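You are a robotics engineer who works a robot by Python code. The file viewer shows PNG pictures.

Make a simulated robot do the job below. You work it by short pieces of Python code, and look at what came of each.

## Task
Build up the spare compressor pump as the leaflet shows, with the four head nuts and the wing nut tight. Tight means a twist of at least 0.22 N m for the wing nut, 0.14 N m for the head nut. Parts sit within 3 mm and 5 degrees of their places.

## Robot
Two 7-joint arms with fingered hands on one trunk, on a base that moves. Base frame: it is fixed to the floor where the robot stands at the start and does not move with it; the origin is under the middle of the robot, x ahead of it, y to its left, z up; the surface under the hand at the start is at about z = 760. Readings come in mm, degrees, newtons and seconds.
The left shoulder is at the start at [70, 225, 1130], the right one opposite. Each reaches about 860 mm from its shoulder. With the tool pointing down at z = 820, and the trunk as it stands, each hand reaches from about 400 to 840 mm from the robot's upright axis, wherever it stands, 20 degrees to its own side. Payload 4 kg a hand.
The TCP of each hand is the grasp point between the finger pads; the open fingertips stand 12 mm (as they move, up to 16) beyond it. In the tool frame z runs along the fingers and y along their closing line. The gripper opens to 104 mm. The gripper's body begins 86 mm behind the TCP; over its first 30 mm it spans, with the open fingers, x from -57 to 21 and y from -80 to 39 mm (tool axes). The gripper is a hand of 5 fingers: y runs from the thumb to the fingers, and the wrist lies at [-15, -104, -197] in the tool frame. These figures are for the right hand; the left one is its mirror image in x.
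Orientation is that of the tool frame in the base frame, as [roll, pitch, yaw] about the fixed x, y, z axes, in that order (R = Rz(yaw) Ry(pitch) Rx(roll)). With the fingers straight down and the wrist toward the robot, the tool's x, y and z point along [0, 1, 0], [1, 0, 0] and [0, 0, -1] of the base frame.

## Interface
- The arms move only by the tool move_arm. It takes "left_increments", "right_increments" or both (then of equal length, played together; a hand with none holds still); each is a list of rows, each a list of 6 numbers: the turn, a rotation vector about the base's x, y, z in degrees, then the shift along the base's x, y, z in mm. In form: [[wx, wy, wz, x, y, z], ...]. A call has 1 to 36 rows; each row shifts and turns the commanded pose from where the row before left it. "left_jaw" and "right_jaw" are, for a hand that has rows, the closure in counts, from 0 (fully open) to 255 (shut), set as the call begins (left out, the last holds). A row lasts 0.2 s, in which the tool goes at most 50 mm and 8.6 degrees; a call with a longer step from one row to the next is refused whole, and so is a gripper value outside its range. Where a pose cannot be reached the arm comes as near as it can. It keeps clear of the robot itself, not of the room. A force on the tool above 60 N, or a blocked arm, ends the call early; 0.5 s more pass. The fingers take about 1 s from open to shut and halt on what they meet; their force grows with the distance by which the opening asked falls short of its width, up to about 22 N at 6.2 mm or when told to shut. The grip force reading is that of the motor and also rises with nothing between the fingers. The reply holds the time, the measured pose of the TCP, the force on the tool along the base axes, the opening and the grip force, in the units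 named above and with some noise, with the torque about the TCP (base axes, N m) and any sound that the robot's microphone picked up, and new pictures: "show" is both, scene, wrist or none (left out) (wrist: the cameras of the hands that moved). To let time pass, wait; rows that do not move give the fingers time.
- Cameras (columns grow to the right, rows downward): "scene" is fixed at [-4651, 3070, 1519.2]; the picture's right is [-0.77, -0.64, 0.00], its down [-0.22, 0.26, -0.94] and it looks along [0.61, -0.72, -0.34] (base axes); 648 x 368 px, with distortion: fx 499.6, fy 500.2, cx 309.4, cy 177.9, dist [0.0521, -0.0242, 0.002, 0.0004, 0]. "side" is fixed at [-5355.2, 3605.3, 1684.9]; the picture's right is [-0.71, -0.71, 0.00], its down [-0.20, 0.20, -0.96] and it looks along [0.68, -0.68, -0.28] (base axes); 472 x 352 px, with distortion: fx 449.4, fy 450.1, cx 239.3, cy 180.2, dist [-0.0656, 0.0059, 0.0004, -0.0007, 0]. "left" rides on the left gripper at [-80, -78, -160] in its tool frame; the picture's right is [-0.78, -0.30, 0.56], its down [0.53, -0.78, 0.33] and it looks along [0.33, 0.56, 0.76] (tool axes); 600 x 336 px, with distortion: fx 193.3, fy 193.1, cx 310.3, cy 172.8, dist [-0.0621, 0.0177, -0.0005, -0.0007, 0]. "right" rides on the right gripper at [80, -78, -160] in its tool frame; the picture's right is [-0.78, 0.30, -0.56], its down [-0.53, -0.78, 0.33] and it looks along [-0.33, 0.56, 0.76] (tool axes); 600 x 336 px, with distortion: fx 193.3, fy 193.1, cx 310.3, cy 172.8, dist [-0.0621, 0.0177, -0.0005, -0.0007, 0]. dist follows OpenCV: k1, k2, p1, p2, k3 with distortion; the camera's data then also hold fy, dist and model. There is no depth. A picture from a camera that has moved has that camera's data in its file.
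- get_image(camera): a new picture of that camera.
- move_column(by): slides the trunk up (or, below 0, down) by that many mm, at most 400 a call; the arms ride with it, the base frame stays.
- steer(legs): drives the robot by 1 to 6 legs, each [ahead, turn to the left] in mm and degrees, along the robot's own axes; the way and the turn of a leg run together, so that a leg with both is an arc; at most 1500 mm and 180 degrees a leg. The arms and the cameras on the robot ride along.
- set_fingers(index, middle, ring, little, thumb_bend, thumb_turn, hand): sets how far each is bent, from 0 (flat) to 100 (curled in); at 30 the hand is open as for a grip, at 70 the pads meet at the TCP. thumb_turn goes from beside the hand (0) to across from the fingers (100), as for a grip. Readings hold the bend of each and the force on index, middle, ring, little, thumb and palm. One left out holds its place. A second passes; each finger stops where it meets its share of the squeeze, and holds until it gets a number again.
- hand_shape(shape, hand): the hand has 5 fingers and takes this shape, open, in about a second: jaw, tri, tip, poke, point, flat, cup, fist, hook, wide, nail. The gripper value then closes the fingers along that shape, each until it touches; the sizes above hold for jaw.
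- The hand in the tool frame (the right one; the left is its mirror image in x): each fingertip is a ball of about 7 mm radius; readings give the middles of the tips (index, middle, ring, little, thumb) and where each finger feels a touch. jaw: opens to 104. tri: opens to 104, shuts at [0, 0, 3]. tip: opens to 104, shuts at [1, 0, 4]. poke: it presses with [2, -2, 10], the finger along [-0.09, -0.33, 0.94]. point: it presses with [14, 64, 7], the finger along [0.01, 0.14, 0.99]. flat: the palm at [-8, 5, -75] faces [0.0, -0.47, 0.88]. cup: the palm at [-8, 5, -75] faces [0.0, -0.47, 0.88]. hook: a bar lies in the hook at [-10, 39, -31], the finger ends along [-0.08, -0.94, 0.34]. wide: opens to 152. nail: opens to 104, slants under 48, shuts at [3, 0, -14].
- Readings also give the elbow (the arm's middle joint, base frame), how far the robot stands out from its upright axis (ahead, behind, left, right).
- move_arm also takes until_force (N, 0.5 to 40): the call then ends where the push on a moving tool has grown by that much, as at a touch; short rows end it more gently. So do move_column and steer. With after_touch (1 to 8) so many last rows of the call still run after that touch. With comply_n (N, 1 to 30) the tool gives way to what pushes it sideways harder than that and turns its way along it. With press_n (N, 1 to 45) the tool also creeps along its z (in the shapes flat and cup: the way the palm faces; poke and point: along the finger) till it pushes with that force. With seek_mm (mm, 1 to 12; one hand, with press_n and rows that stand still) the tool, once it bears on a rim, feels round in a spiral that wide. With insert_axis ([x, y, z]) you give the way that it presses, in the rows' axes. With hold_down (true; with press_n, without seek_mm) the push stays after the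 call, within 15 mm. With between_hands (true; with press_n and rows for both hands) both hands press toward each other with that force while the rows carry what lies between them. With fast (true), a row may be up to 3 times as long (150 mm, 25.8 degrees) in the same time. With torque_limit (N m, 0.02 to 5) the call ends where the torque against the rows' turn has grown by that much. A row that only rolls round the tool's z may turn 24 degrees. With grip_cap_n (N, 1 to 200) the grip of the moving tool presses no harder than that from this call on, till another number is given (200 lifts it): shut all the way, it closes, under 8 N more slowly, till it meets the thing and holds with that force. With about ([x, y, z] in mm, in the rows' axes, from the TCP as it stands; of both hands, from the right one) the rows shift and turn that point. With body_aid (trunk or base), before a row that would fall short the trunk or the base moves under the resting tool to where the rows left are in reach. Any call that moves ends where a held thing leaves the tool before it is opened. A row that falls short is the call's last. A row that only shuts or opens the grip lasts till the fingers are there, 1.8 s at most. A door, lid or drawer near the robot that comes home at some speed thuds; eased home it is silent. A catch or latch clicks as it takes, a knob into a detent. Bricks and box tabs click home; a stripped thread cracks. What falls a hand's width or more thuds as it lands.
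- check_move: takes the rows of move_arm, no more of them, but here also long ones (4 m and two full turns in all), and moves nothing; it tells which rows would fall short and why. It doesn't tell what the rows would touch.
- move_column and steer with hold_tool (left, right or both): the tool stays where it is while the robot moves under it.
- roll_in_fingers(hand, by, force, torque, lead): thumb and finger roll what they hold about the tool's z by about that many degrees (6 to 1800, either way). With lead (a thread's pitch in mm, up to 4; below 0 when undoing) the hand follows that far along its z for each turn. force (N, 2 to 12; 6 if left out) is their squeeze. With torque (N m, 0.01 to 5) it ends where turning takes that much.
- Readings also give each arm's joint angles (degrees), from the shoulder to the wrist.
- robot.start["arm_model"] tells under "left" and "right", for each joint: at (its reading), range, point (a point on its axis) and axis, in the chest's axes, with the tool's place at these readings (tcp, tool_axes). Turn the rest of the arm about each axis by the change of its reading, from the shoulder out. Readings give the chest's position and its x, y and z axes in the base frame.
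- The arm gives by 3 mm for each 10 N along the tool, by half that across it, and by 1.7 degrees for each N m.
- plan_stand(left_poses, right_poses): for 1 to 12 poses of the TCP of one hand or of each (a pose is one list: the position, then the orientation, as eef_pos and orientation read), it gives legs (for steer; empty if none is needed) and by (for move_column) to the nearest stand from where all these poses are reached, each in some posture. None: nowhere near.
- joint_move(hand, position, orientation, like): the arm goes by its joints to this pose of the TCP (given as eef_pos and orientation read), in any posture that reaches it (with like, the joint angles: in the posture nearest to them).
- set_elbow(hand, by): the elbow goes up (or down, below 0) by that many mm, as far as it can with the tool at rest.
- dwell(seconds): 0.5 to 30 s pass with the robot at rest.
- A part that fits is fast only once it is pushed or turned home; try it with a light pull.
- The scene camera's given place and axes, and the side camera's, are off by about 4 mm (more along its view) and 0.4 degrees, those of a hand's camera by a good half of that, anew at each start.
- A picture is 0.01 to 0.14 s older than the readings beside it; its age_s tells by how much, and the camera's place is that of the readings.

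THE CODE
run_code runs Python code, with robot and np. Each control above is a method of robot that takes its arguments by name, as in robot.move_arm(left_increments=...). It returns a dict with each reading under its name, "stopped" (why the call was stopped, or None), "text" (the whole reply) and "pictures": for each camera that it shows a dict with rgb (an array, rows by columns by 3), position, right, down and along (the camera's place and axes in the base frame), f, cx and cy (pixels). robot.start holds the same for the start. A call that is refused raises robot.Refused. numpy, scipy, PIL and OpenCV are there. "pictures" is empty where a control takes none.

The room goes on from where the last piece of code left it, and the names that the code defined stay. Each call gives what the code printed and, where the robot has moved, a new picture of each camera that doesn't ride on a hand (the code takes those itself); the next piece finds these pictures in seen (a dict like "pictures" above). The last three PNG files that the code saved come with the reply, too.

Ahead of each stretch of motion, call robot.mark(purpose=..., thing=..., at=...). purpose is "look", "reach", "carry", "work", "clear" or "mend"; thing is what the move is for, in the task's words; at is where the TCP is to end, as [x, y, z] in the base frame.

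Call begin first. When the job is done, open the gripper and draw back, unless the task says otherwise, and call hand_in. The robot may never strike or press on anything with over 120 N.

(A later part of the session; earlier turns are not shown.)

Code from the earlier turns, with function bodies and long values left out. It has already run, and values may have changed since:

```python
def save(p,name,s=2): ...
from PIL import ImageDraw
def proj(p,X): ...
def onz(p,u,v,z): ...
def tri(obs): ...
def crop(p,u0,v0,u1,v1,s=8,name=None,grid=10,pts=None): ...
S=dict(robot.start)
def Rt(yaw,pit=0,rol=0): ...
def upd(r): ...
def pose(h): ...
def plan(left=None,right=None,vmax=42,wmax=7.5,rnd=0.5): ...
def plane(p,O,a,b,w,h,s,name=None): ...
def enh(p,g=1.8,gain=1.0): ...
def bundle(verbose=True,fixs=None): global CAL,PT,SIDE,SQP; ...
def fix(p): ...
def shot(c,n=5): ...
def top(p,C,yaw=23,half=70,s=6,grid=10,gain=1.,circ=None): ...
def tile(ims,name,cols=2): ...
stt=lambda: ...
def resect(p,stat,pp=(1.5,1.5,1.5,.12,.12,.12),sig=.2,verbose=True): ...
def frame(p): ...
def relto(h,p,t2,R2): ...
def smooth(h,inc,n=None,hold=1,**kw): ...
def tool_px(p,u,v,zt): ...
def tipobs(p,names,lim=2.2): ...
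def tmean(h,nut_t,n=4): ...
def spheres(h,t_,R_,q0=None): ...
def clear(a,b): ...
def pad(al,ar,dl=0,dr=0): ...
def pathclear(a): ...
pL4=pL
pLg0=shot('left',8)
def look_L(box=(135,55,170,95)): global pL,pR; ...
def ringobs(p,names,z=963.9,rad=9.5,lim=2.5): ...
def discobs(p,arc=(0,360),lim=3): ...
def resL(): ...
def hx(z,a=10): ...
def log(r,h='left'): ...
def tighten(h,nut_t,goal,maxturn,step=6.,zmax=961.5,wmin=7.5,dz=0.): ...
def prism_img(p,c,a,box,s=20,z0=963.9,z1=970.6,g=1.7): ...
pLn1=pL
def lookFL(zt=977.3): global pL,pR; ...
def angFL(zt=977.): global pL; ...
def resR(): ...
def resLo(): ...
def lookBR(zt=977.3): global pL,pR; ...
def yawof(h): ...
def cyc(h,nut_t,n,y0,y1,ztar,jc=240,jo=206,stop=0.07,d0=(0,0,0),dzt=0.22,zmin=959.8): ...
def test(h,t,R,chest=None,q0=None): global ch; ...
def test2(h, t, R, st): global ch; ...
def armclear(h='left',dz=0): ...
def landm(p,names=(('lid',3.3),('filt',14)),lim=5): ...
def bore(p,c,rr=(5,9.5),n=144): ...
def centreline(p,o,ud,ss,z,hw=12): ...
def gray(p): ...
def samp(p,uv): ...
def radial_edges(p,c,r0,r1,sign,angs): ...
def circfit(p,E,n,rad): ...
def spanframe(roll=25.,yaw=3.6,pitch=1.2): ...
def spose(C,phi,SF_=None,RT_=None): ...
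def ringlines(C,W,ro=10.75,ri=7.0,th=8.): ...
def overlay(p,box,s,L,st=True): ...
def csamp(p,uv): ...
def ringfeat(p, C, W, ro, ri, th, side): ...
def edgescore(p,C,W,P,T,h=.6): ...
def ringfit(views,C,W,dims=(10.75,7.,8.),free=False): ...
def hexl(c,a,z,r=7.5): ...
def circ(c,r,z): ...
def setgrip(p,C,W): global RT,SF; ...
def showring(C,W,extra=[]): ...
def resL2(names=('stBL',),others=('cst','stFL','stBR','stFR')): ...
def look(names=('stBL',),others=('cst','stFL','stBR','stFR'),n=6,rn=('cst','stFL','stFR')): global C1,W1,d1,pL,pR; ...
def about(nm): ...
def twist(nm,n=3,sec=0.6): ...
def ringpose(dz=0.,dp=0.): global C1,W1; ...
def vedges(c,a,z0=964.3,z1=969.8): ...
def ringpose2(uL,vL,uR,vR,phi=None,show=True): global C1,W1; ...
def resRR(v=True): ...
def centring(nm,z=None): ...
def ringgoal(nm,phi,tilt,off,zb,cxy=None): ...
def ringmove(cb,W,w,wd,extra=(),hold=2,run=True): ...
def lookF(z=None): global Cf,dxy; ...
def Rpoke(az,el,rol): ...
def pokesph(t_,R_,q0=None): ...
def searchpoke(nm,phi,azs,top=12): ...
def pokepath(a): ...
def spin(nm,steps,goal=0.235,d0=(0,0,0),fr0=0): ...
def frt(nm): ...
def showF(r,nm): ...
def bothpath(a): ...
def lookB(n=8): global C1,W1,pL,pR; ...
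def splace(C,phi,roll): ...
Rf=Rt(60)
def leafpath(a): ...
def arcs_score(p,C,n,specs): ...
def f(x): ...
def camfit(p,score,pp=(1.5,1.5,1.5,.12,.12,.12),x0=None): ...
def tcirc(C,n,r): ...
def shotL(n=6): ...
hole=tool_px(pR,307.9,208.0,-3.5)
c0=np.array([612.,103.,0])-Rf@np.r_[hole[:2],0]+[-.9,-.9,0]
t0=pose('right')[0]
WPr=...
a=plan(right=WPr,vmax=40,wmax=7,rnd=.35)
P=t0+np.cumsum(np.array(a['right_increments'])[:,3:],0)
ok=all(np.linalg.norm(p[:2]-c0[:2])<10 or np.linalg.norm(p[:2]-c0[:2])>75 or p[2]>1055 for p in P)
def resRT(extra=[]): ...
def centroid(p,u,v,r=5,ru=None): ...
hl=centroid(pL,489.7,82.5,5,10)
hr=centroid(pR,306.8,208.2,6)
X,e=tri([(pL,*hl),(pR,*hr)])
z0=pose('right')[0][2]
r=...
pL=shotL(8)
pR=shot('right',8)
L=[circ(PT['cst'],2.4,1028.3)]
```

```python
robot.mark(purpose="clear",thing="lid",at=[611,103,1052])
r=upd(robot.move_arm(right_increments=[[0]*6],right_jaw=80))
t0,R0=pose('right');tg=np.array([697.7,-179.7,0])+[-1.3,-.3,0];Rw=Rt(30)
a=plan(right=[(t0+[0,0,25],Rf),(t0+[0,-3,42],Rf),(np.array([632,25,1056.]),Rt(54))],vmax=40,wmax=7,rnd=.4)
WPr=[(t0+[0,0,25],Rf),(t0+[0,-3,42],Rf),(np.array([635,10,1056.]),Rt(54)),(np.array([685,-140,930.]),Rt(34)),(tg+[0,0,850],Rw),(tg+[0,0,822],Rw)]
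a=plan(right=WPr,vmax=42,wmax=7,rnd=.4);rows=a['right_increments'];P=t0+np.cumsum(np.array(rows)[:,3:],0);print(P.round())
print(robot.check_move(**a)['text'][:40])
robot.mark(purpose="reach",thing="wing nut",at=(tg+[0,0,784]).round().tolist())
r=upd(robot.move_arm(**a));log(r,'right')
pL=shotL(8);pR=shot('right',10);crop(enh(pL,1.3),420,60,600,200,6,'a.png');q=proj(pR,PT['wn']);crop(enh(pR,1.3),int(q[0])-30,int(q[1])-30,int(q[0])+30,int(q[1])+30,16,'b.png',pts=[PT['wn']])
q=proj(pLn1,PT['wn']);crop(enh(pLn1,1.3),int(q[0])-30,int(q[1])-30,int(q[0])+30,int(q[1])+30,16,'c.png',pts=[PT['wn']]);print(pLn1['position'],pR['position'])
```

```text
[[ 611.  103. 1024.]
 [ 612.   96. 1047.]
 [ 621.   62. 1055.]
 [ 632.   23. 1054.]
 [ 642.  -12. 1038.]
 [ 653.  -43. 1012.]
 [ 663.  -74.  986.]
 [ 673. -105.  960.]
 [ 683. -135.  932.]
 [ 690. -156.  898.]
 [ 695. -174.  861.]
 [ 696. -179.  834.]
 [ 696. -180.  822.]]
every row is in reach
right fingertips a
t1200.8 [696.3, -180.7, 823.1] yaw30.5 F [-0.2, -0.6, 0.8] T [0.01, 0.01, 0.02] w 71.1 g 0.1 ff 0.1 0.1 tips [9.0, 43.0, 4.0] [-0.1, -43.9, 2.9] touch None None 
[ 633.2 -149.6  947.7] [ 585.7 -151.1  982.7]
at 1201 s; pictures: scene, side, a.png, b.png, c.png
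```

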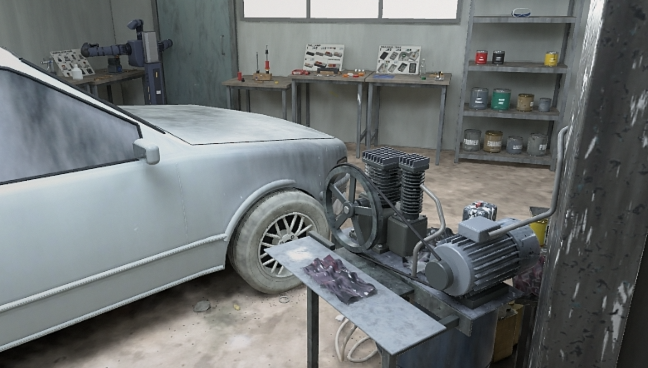

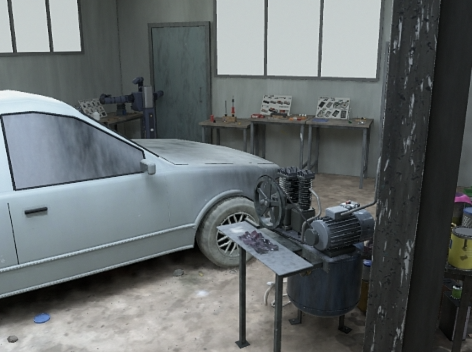

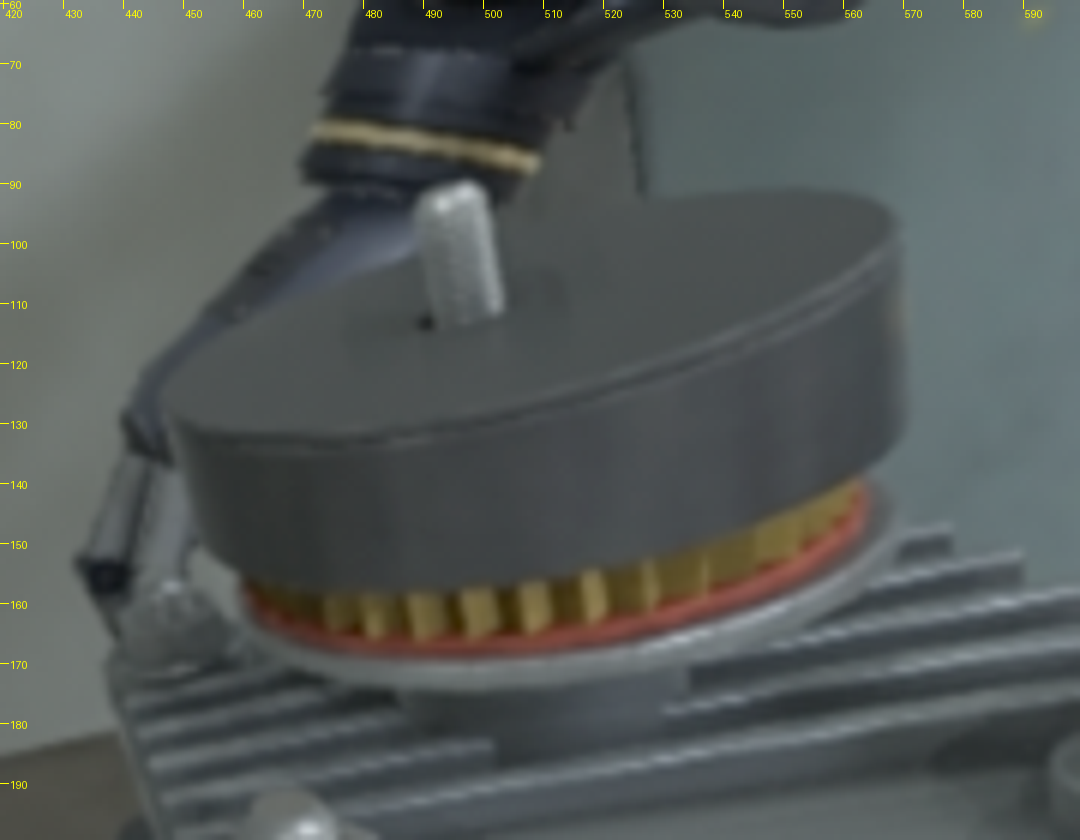

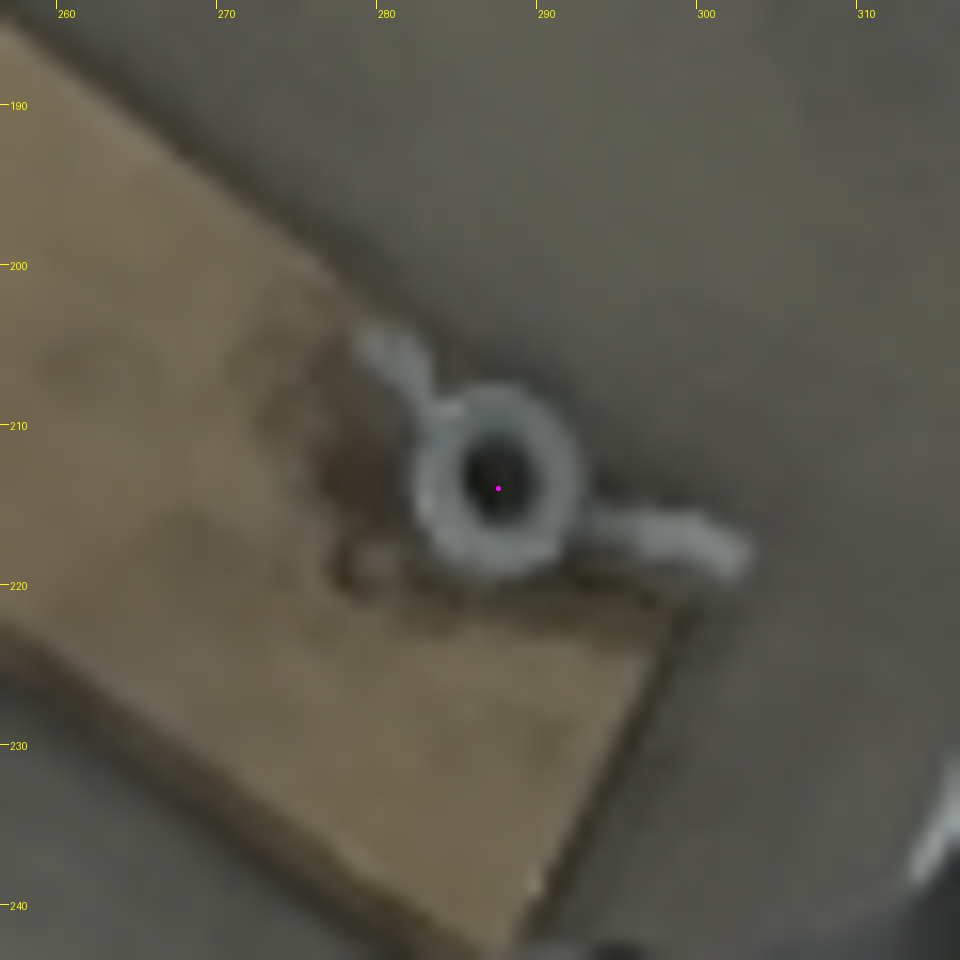

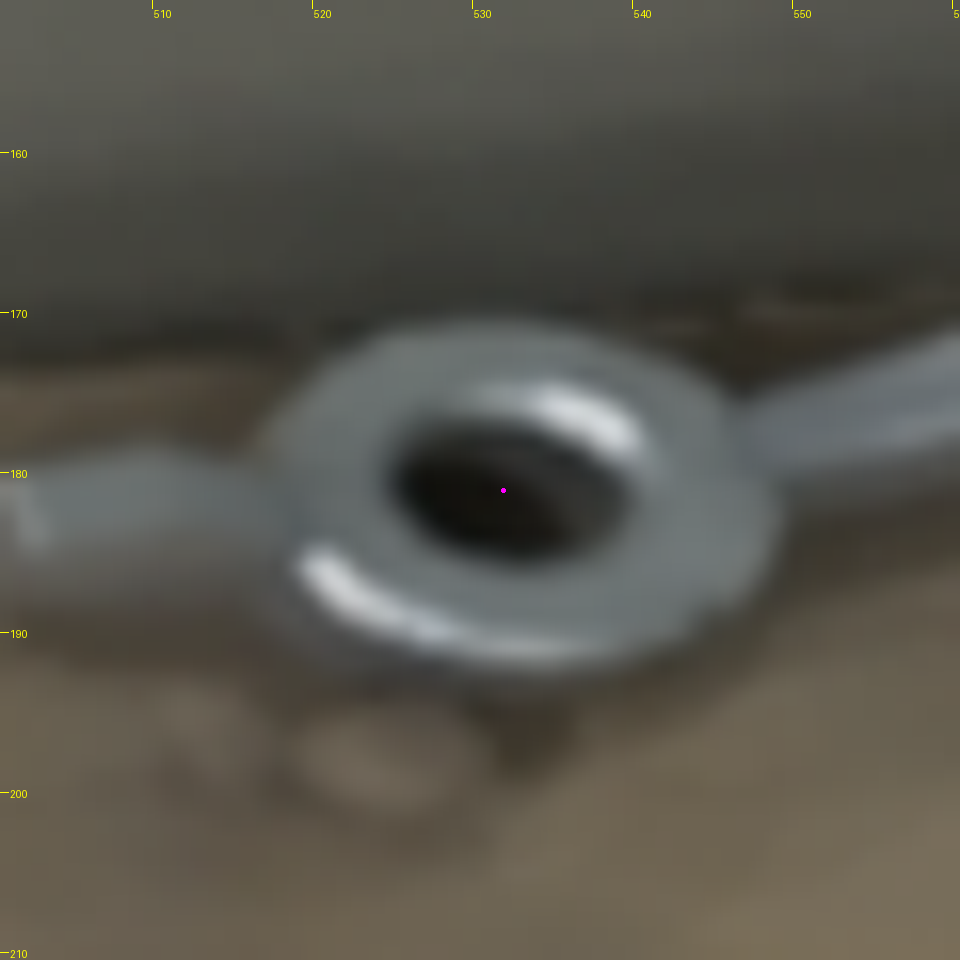

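```python
hr=centroid(pR,287.5,213.3,4);print(hr,tri([(pR,*hr),(pLn1,532.2,180.8)]))
Hc=onz(pR,*hr,777.8);print(Hc)
for z in (780,782,784,786):
    A=onz(pR,279.3,204.7,z);B_=onz(pR,302.6,218.2,z);print(z,((A+B_)/2-Hc)[:2].round(1),np.linalg.norm(A-B_).round(1),np.degrees(np.arctan2(*(A-B_)[1::-1])).round(1))
q=proj(pLn1,PT['wn']);crop(enh(pLn1,1.3),int(q[0])-60,int(q[1])-35,min(600,int(q[0])+65),int(q[1])+35,9,'c.png',pts=[PT['wn']])
cand=[(k,v) for k,v in globals().items() if isinstance(v,dict) and 'rgb' in v and 'along' in v and k.startswith('p')]
o=[]
for k,v in cand:
    q=proj(v,PT['wn']);d=PT['wn']-v['position']
    if 15<q[0]<585 and 15<q[1]<320: o.append((round(np.degrees(np.arcsin(-d[2]/np.linalg.norm(d)))),k,round(np.linalg.norm(d)),round(np.degrees(np.arctan2(-d[1],-d[0]))),q.round().tolist()))
print(sorted(o))
```

```text
(np.float64(287.6181606119859), np.float64(213.53071935782648)) (array([ 697.5, -179.3,  778.8]), [[0.2, 0.1], [-0.6, 0.0]])
[ 697.9 -179.2  777.8]
780 [ 4.2 -0.4] 34.3 120.4
782 [ 3.1 -0.1] 34.0 120.4
784 [1.9 0.1] 33.7 120.4
786 [0.8 0.4] 33.3 120.4
[(7, 'pd', 7196, 148, [135.0, 112.0]), (7, 'ps', 6302, 149, [137.0, 65.0]), (32, 'pL', 553, 103, [474.0, 179.0]), (36, 'pRg', 243, 124, [368.0, 195.0]), (39, 'pLs2', 582, 111, [479.0, 116.0]), (39, 'pLsp', 581, 111, [478.0, 116.0]), (47, 'pLsA', 536, 80, [444.0, 72.0]), (51, 'pLg0', 190, -158, [321.0, 163.0]), (56, 'pL4', 212, -158, [336.0, 173.0]), (60, 'pLh', 431, 122, [564.0, 154.0]), (61, 'pR', 235, 166, [288.0, 214.0]), (67, 'pLn1', 184, 155, [532.0, 181.0]), (80, 'pR0_', 372, -112, [216.0, 319.0]), (80, 'pRn1', 372, -112, [215.0, 319.0]), (80, 'pW', 373, -111, [215.0, 320.0])]
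at 1201 s; pictures: c.png
```

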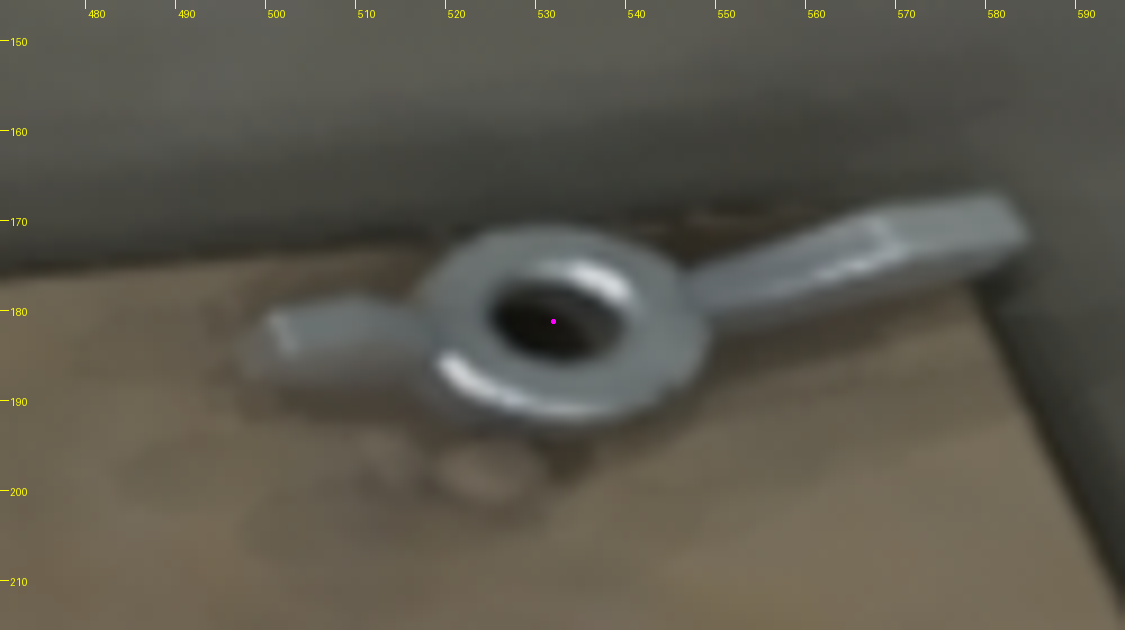

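```python
uw=np.array([np.cos(np.radians(120.4)),np.sin(np.radians(120.4)),0]);ims=[]
for k in ('pLg0','pL4','pR'):
    p=globals()[k];q=proj(p,PT['wn']);ims.append(overlay(p,(int(q[0])-25,int(q[1])-25,int(q[0])+25,int(q[1])+25),12,[]))
for k in ('pLg0','pL4','pR'):
    p=globals()[k];im=plane(enh(p,1.5),np.array([697.8,-179.4,795])+uw*25,-uw,np.array([0,0,-1.]),50,35,12);d=ImageDraw.Draw(im,'RGBA')
    for z in range(760,796,5): d.line([(0,(795-z)*12),(600,(795-z)*12)],fill=(255,255,0,60));d.text((2,(795-z)*12),str(z),fill=(255,255,0))
    for x in range(-25,26,5): d.line([((x+25)*12,0),((x+25)*12,420)],fill=(255,255,0,60))
    ims.append(im)
tile(ims,'a.png',cols=3)
```

```text
at 1201 s; pictures: a.png
```

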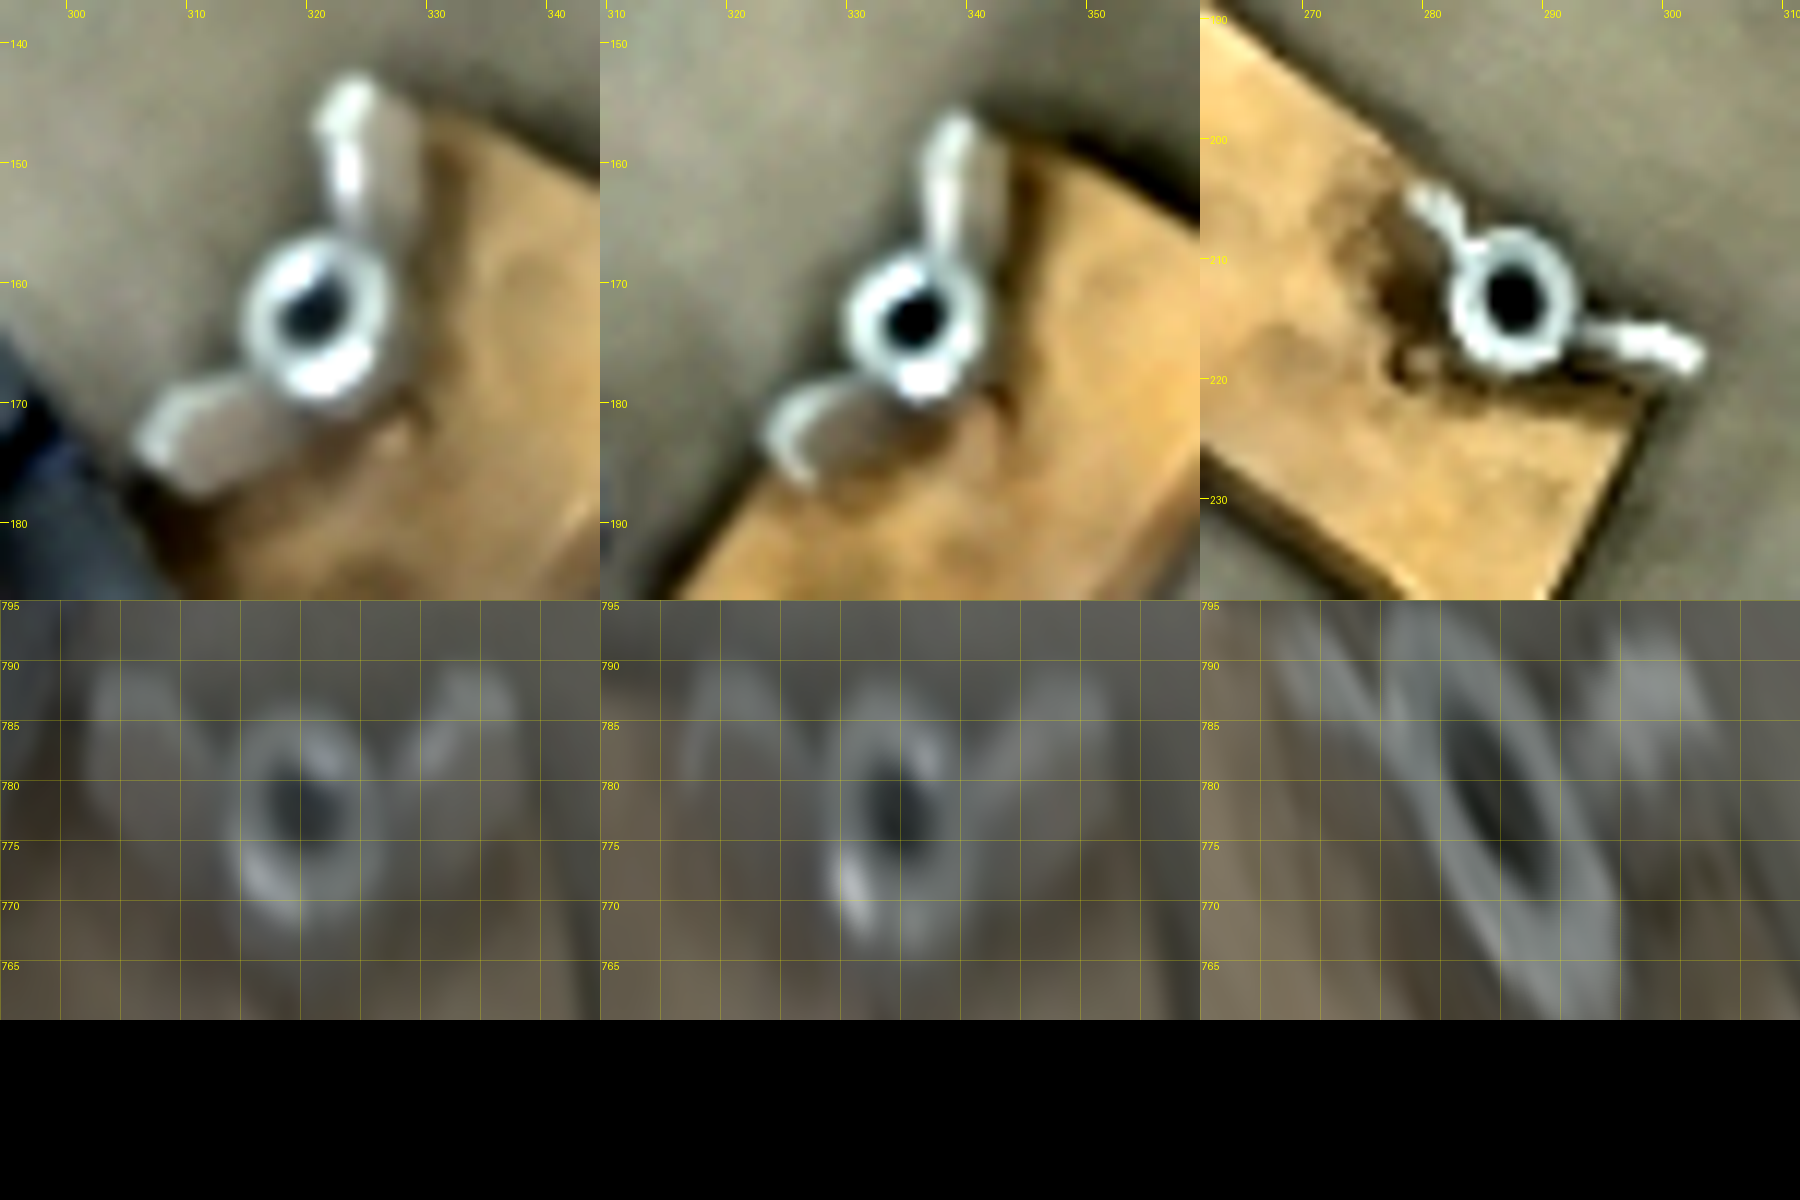

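```python
print(tri([(pLn1,524.3,197.3),(pR,280.0,218.9),(pLg0,327.3,173.2),(pL4,340.6,183.3)]))
print(tri([(pLn1,532.2,180.8),(pR,*hr),(pLg0,320.9,162.5),(pL4,335.7,172.7)]))
save(pR,'a.png')
for k in ('pLn1','pR'):
    p=globals()[k];top(enh(p,1.5),np.array([697.8,-179.4,768.5]),yaw=30.4,half=30,s=12,grid=5).save('b.png' if k=='pR' else 'c.png')
```

```text
(array([ 686.7, -178.9,  773.9]), [[-0.7, 0.7], [-1.0, 0.1], [-1.0, -0.4], [0.5, -1.2]])
(array([ 698.3, -179.6,  777.1]), [[-0.6, -0.2], [0.1, 0.2], [-0.1, 0.0], [0.1, -0.0]])
at 1201 s; pictures: a.png, c.png, b.png
```

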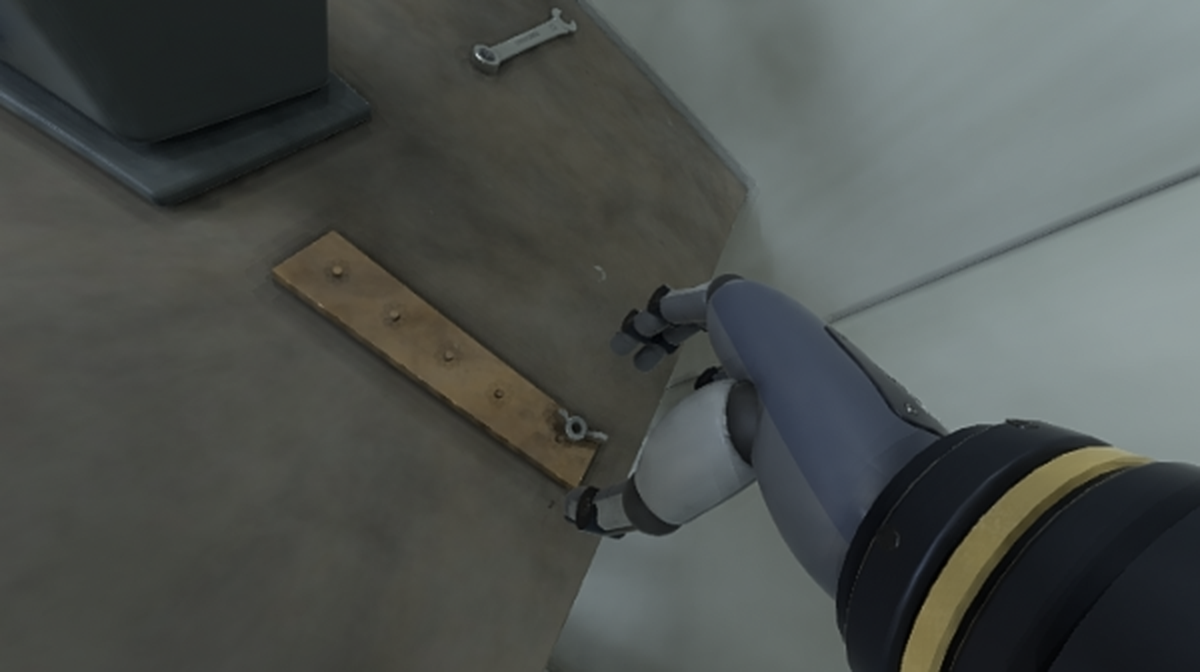

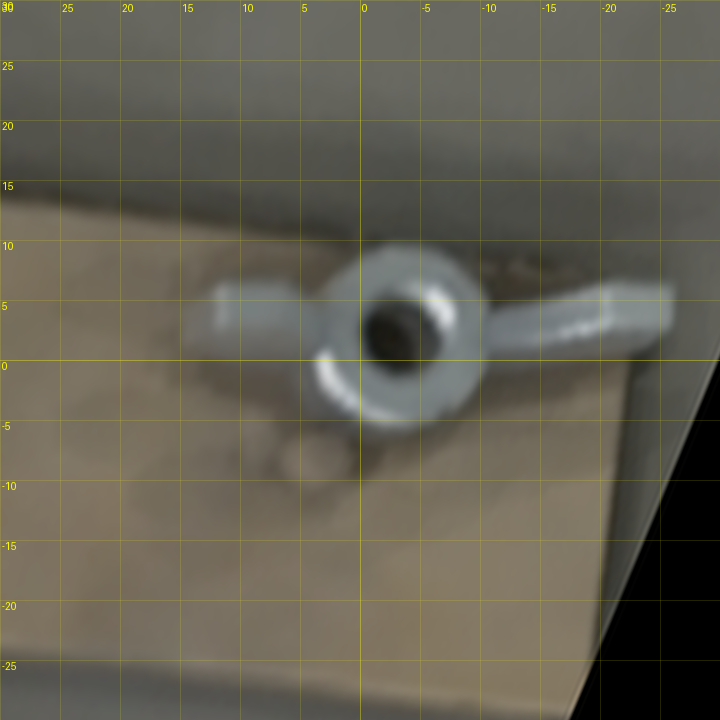

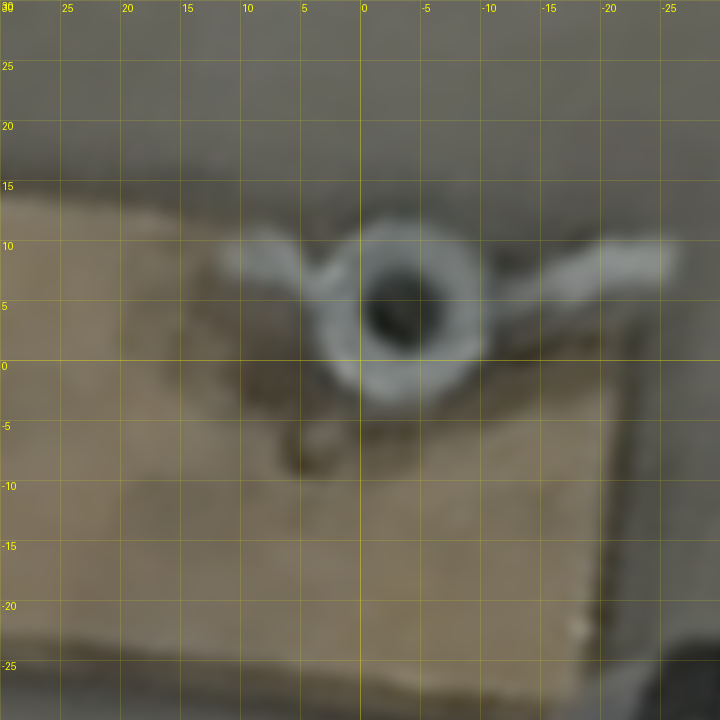

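```python
r=upd(robot.hand_shape(shape='tip',hand='right'));print(r['right_fingertips'])
WN=np.array([698.1,-179.5,777.4]);PT['wn']=WN
resect(pR,[(pR,'wn',*hr)],verbose=True);t_,R_=frame(pR)
Rw=Rt(30.4);pinch=WN-uw*13+[0,0,4.9];tg=pinch-Rw@np.array([1,0,4.])
inc=relto('right',pR,tg+[0,0,14],Rw);print(inc)
r=smooth('right',inc,n=5,hold=1,right_jaw=215);print(r['right_fingertips'])
pR=shot('right',10);q=proj(pR,WN);crop(enh(pR,1.4),int(q[0])-25,int(q[1])-30,int(q[0])+35,int(q[1])+30,16,'b.png',pts=[WN])
```

```text
[[-0.6, 58.5, 1.8], [-9.2, -3.5, -43.0], [-25.0, -7.1, -54.9], [-37.0, -9.0, -60.8], [-0.2, -59.2, 2.3]]
resect [0.1, 0.23, -0.04, -0.01, 0.0, -0.0] wn(0.0,0.0)
[ -0.1  -0.1  -0.2   8.5 -11.9 -19.6]
t 1203.4 stopped None
  right [706.4, -192.7, 803.3] [179.8, -0.1, 120.1] F [0.1, -0.6, -0.9] T [0.0, 0.0, 0.01] w 21.4 g 7.3 ff [0.1, 0.0, 0.0, 0.0, 0.0, 0.0]
[[0.5, 14.0, 3.1], [-8.8, -3.9, -47.9], [-25.5, -7.1, -55.3], [-35.6, -9.2, -61.7], [-0.4, -16.4, 1.6]]
at 1203 s; pictures: scene, side, b.png
```

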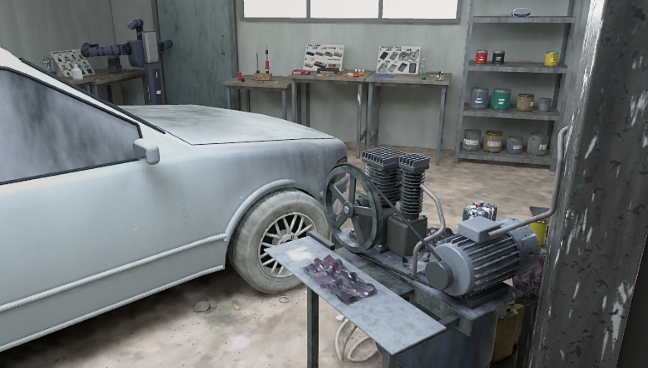

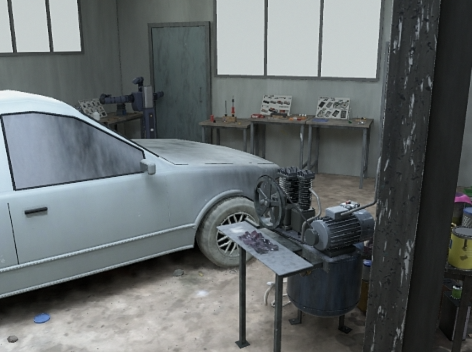

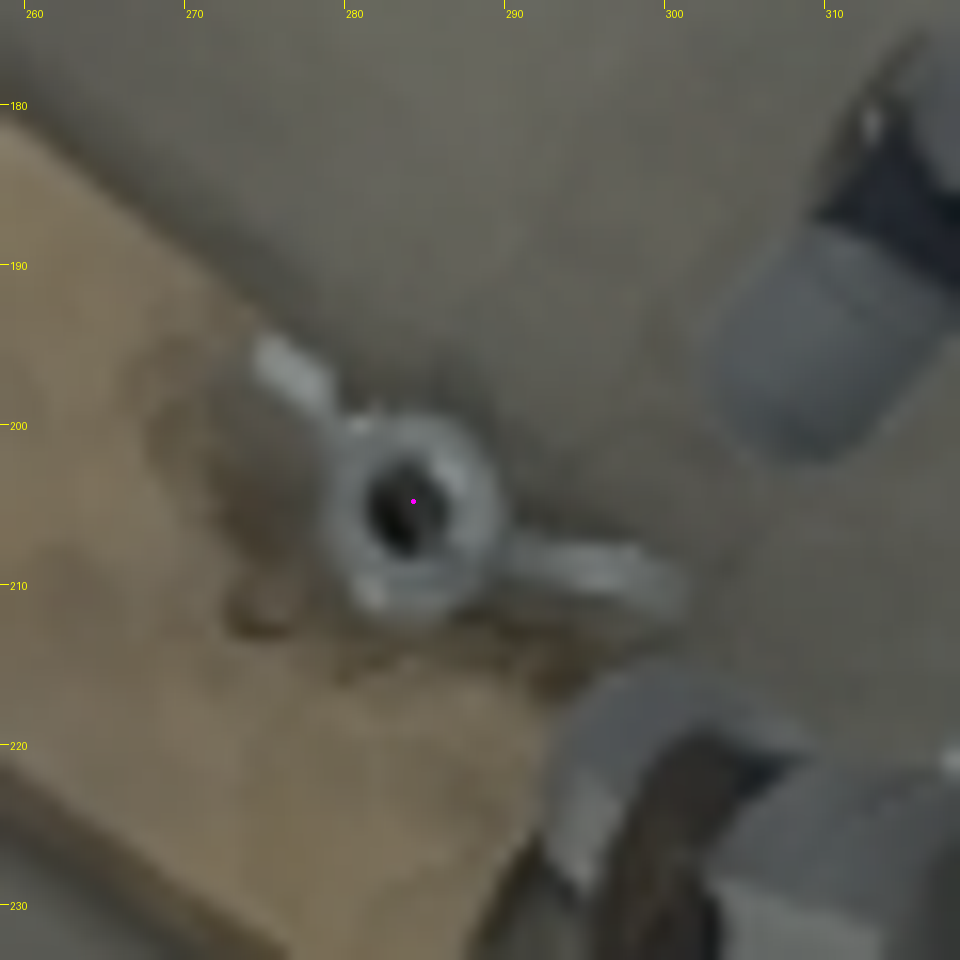

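```python
hr2=centroid(pR,284,205.2,4);resect(pR,[(pR,'wn',*hr2)]);t_,R_=frame(pR);print(t_,R_.T@(WN-t_))
tp_=np.array(S['right_fingertips']);print(tp_[[0,4]],proj(pR,t_+tp_[[0,4]]@R_.T))
def ballc(p,c,r=7):
    v=c-p['position'];v/=np.linalg.norm(v);return tcirc(c,v,r)
def wingl(H,ang):
    u=np.array([np.cos(np.radians(ang)),np.sin(np.radians(ang)),0]);z=np.array([0,0,1.]);L=[circ(H,6.8,H[2]),circ(H,3,H[2]),circ(H,6.8,H[2]-8.8)]
    for s in (1,-1): L.append(np.array([H+s*u*r_+z*h_ for r_,h_ in ((6.8,0),(12,9.5),(17,10.3),(18,1.5),(6.8,-6))]))
    return L
overlay(pR,(265,180,325,240),15,[ballc(pR,t_+R_@tp_[k]) for k in (0,4)]+wingl(WN,120.4)).save('a.png')
```

```text
resect [0.44, -0.67, 0.17, 0.02, 0.01, 0.0] wn(0.0,-0.0)
[ 705.6 -191.8  801.2] [14.4 -0.3 23.8]
[[  0.5  14.    3.1]
 [ -0.4 -16.4   1.6]] [[308.3 196.1]
 [300.6 222.3]]
at 1203 s; pictures: a.png
```

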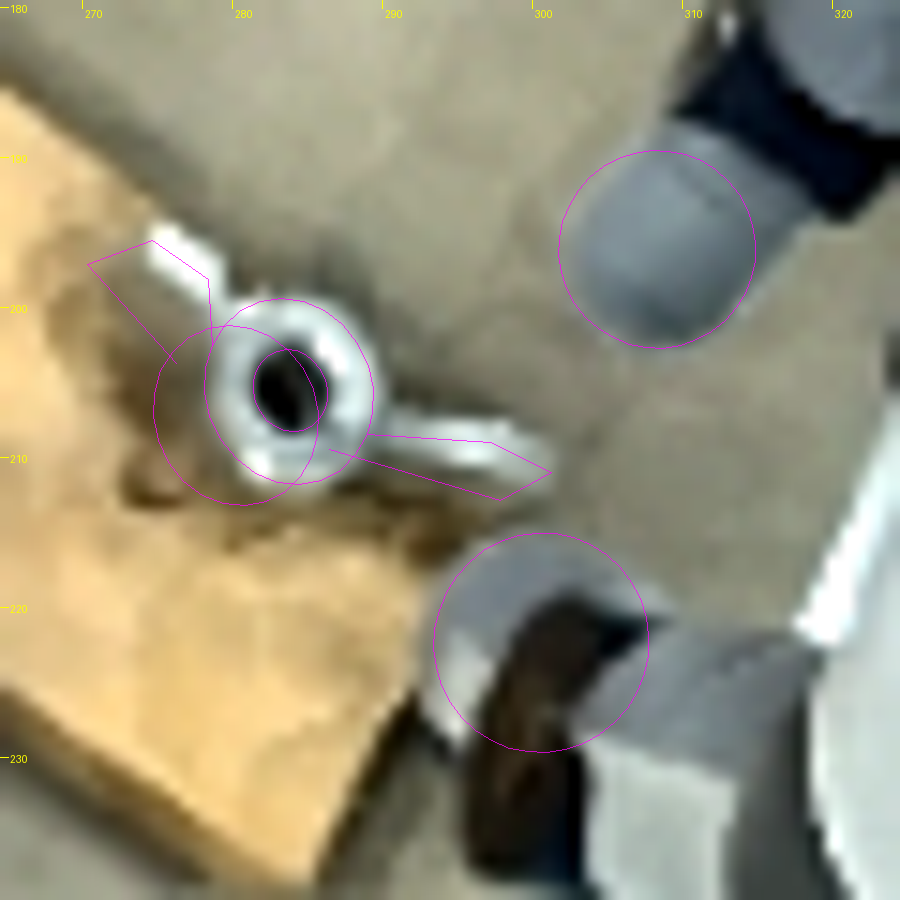

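```python
d=R_@np.array([1.1,0.4,15.4])
r=smooth('right',np.r_[0,0,0,d],n=3,hold=1);print(r['right_fingertips'][0],r['right_fingertips'][4],r['right_grip_width'])
r=upd(robot.move_arm(right_increments=[[0]*6]*2,right_jaw=240,grip_cap_n=200));log(r,'right')
pR=shot('right',8);t_,R_=frame(pR);tp_=np.array(S['right_fingertips'])
overlay(pR,(265,175,325,235),15,[ballc(pR,t_+R_@tp_[k]) for k in (0,4)]+wingl(WN,120.4)).save('a.png')
```

```text
t 1204.7 stopped None
  right [705.0, -191.8, 786.9] [179.8, -0.2, 120.1] F [0.3, -0.5, 0.4] T [0.0, 0.01, 0.01] w 17.7 g 0.0 ff [0.0, 0.0, 0.0, 0.0, 0.0, 0.0]
[1.6, 15.4, 4.5] [-0.3, -15.8, 3.2] 17.7
t1206.0 [705.2, -192.0, 787.1] yaw30.0 F [0.12, -0.19, 0.32] T [0.03, 0.02, 0.0] w 5.9 g 3.4 ff 4.2 3.8 tips [1.7, 6.2, 2.5] [0.5, -6.7, 2.1] touch [1.0, 1.6, 3.1] [0.5, -1.3, 1.4]
at 1206 s; pictures: scene, side, a.png
```

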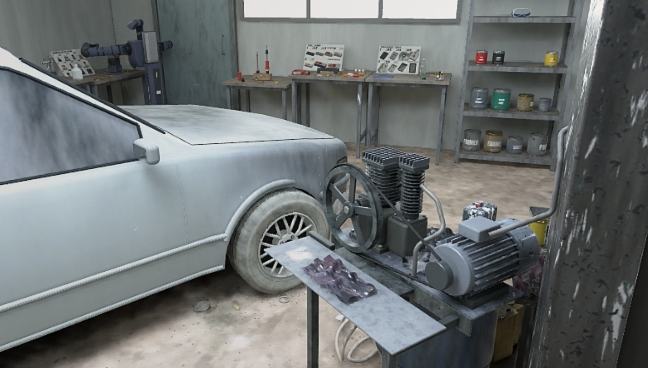

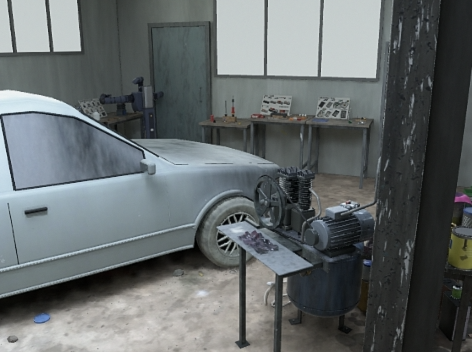

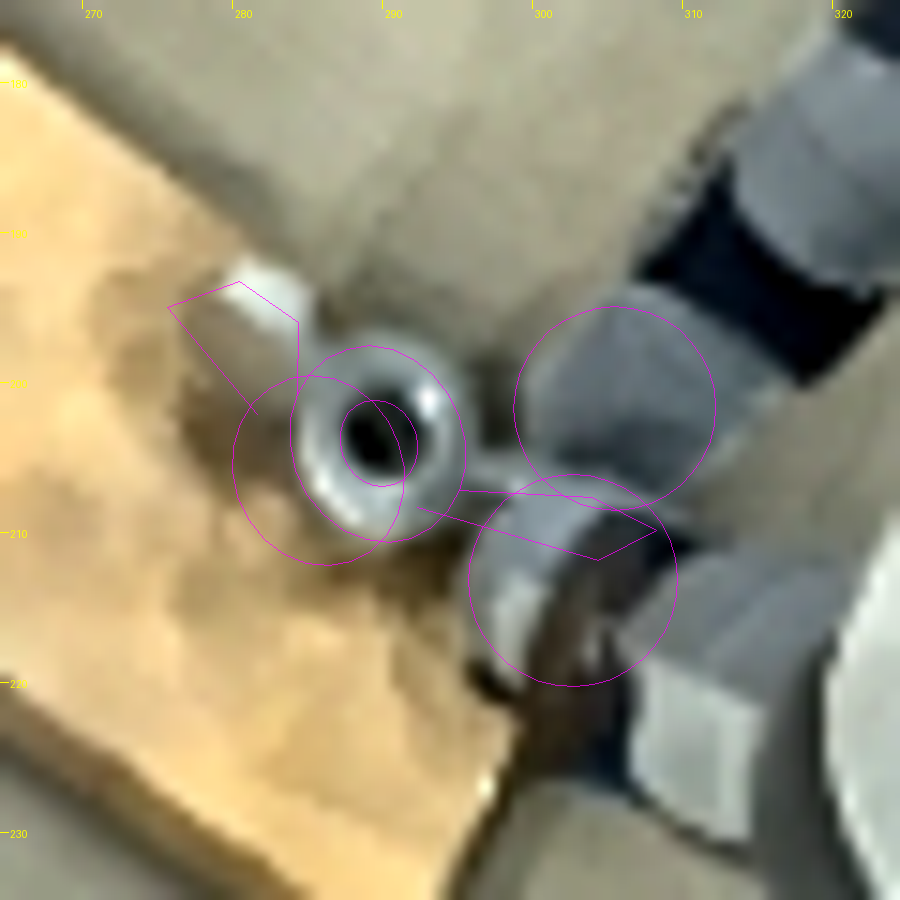

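```python
robot.mark(purpose="carry",thing="wing nut",at=[620,112,1040])
r=upd(robot.move_arm(right_increments=[[0]*6,[0,0,0,0,0,6],[0,0,0,0,0,12]],right_jaw=255,grip_cap_n=16));log(r,'right')
pR=shot('right',8);t_,R_=frame(pR);tp_=np.array(S['right_fingertips'])
HT=np.array([13.6,0.2,7.2]);H=t_+R_@HT
overlay(pR,(265,175,325,235),15,[ballc(pR,t_+R_@tp_[k]) for k in (0,4)]+wingl(H,120.4)).save('a.png')
```

```text
t1207.3 [706.0, -191.5, 805.5] yaw30.1 F [0.3, -0.8, -0.3] T [0.02, -0.01, -0.01] w 4.3 g 15.7 ff 13.8 13.8 tips [1.1, 5.8, 2.6] [-1.4, -4.9, 1.8] touch [0.4, 3.2, 3.5] [-0.3, -0.8, 2.5]
at 1207 s; pictures: scene, side, a.png
```

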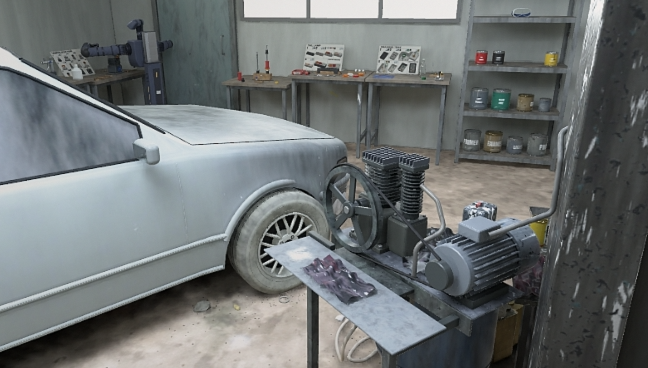

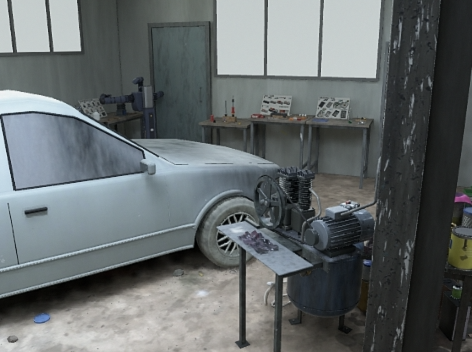

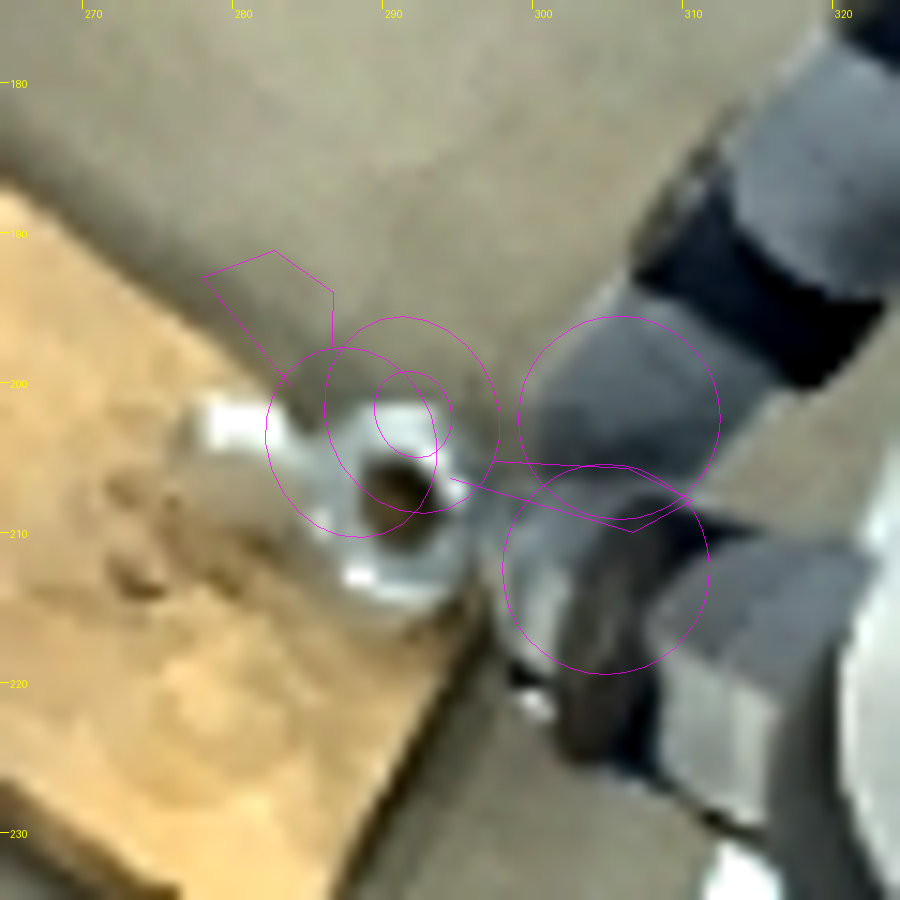

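```python
import inspect
p=shot('right',3)
print(p.keys())
```

```text
dict_keys(['position', 'right', 'down', 'along', 'f', 'cx', 'cy', 'fy', 'dist', 'model', 'age_s', 'rgb', 'tcp', 'R', 'hand', 'raw'])
at 1207 s; pictures: none, as the robot has not moved
```

```python
p=shot('right',8);pW0=p
t_,R_=frame(p);print(t_,pose('right')[0],yawof('right'))
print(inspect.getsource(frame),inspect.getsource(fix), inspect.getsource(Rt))
a=enh(p,(255,165,345,235),10) if False else None
box=(255,165,345,235)
im1=overlay(p,box,10,[])
im1.save('w0.png')
print(HT)
r=upd(robot.dwell(seconds=0.5));log(r,'right')
```

```text
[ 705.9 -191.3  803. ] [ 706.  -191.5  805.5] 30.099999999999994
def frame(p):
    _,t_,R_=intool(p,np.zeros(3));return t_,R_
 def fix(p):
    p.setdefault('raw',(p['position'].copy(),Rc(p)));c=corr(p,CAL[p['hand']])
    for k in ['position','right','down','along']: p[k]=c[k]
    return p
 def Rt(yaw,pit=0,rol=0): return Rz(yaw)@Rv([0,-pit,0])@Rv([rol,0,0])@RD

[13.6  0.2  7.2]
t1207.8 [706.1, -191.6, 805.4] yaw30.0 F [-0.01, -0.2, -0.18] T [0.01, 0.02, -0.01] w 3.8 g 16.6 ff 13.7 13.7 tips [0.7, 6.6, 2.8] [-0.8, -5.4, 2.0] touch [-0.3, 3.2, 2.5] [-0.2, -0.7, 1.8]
at 1208 s; pictures: scene, side, w0.png
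```

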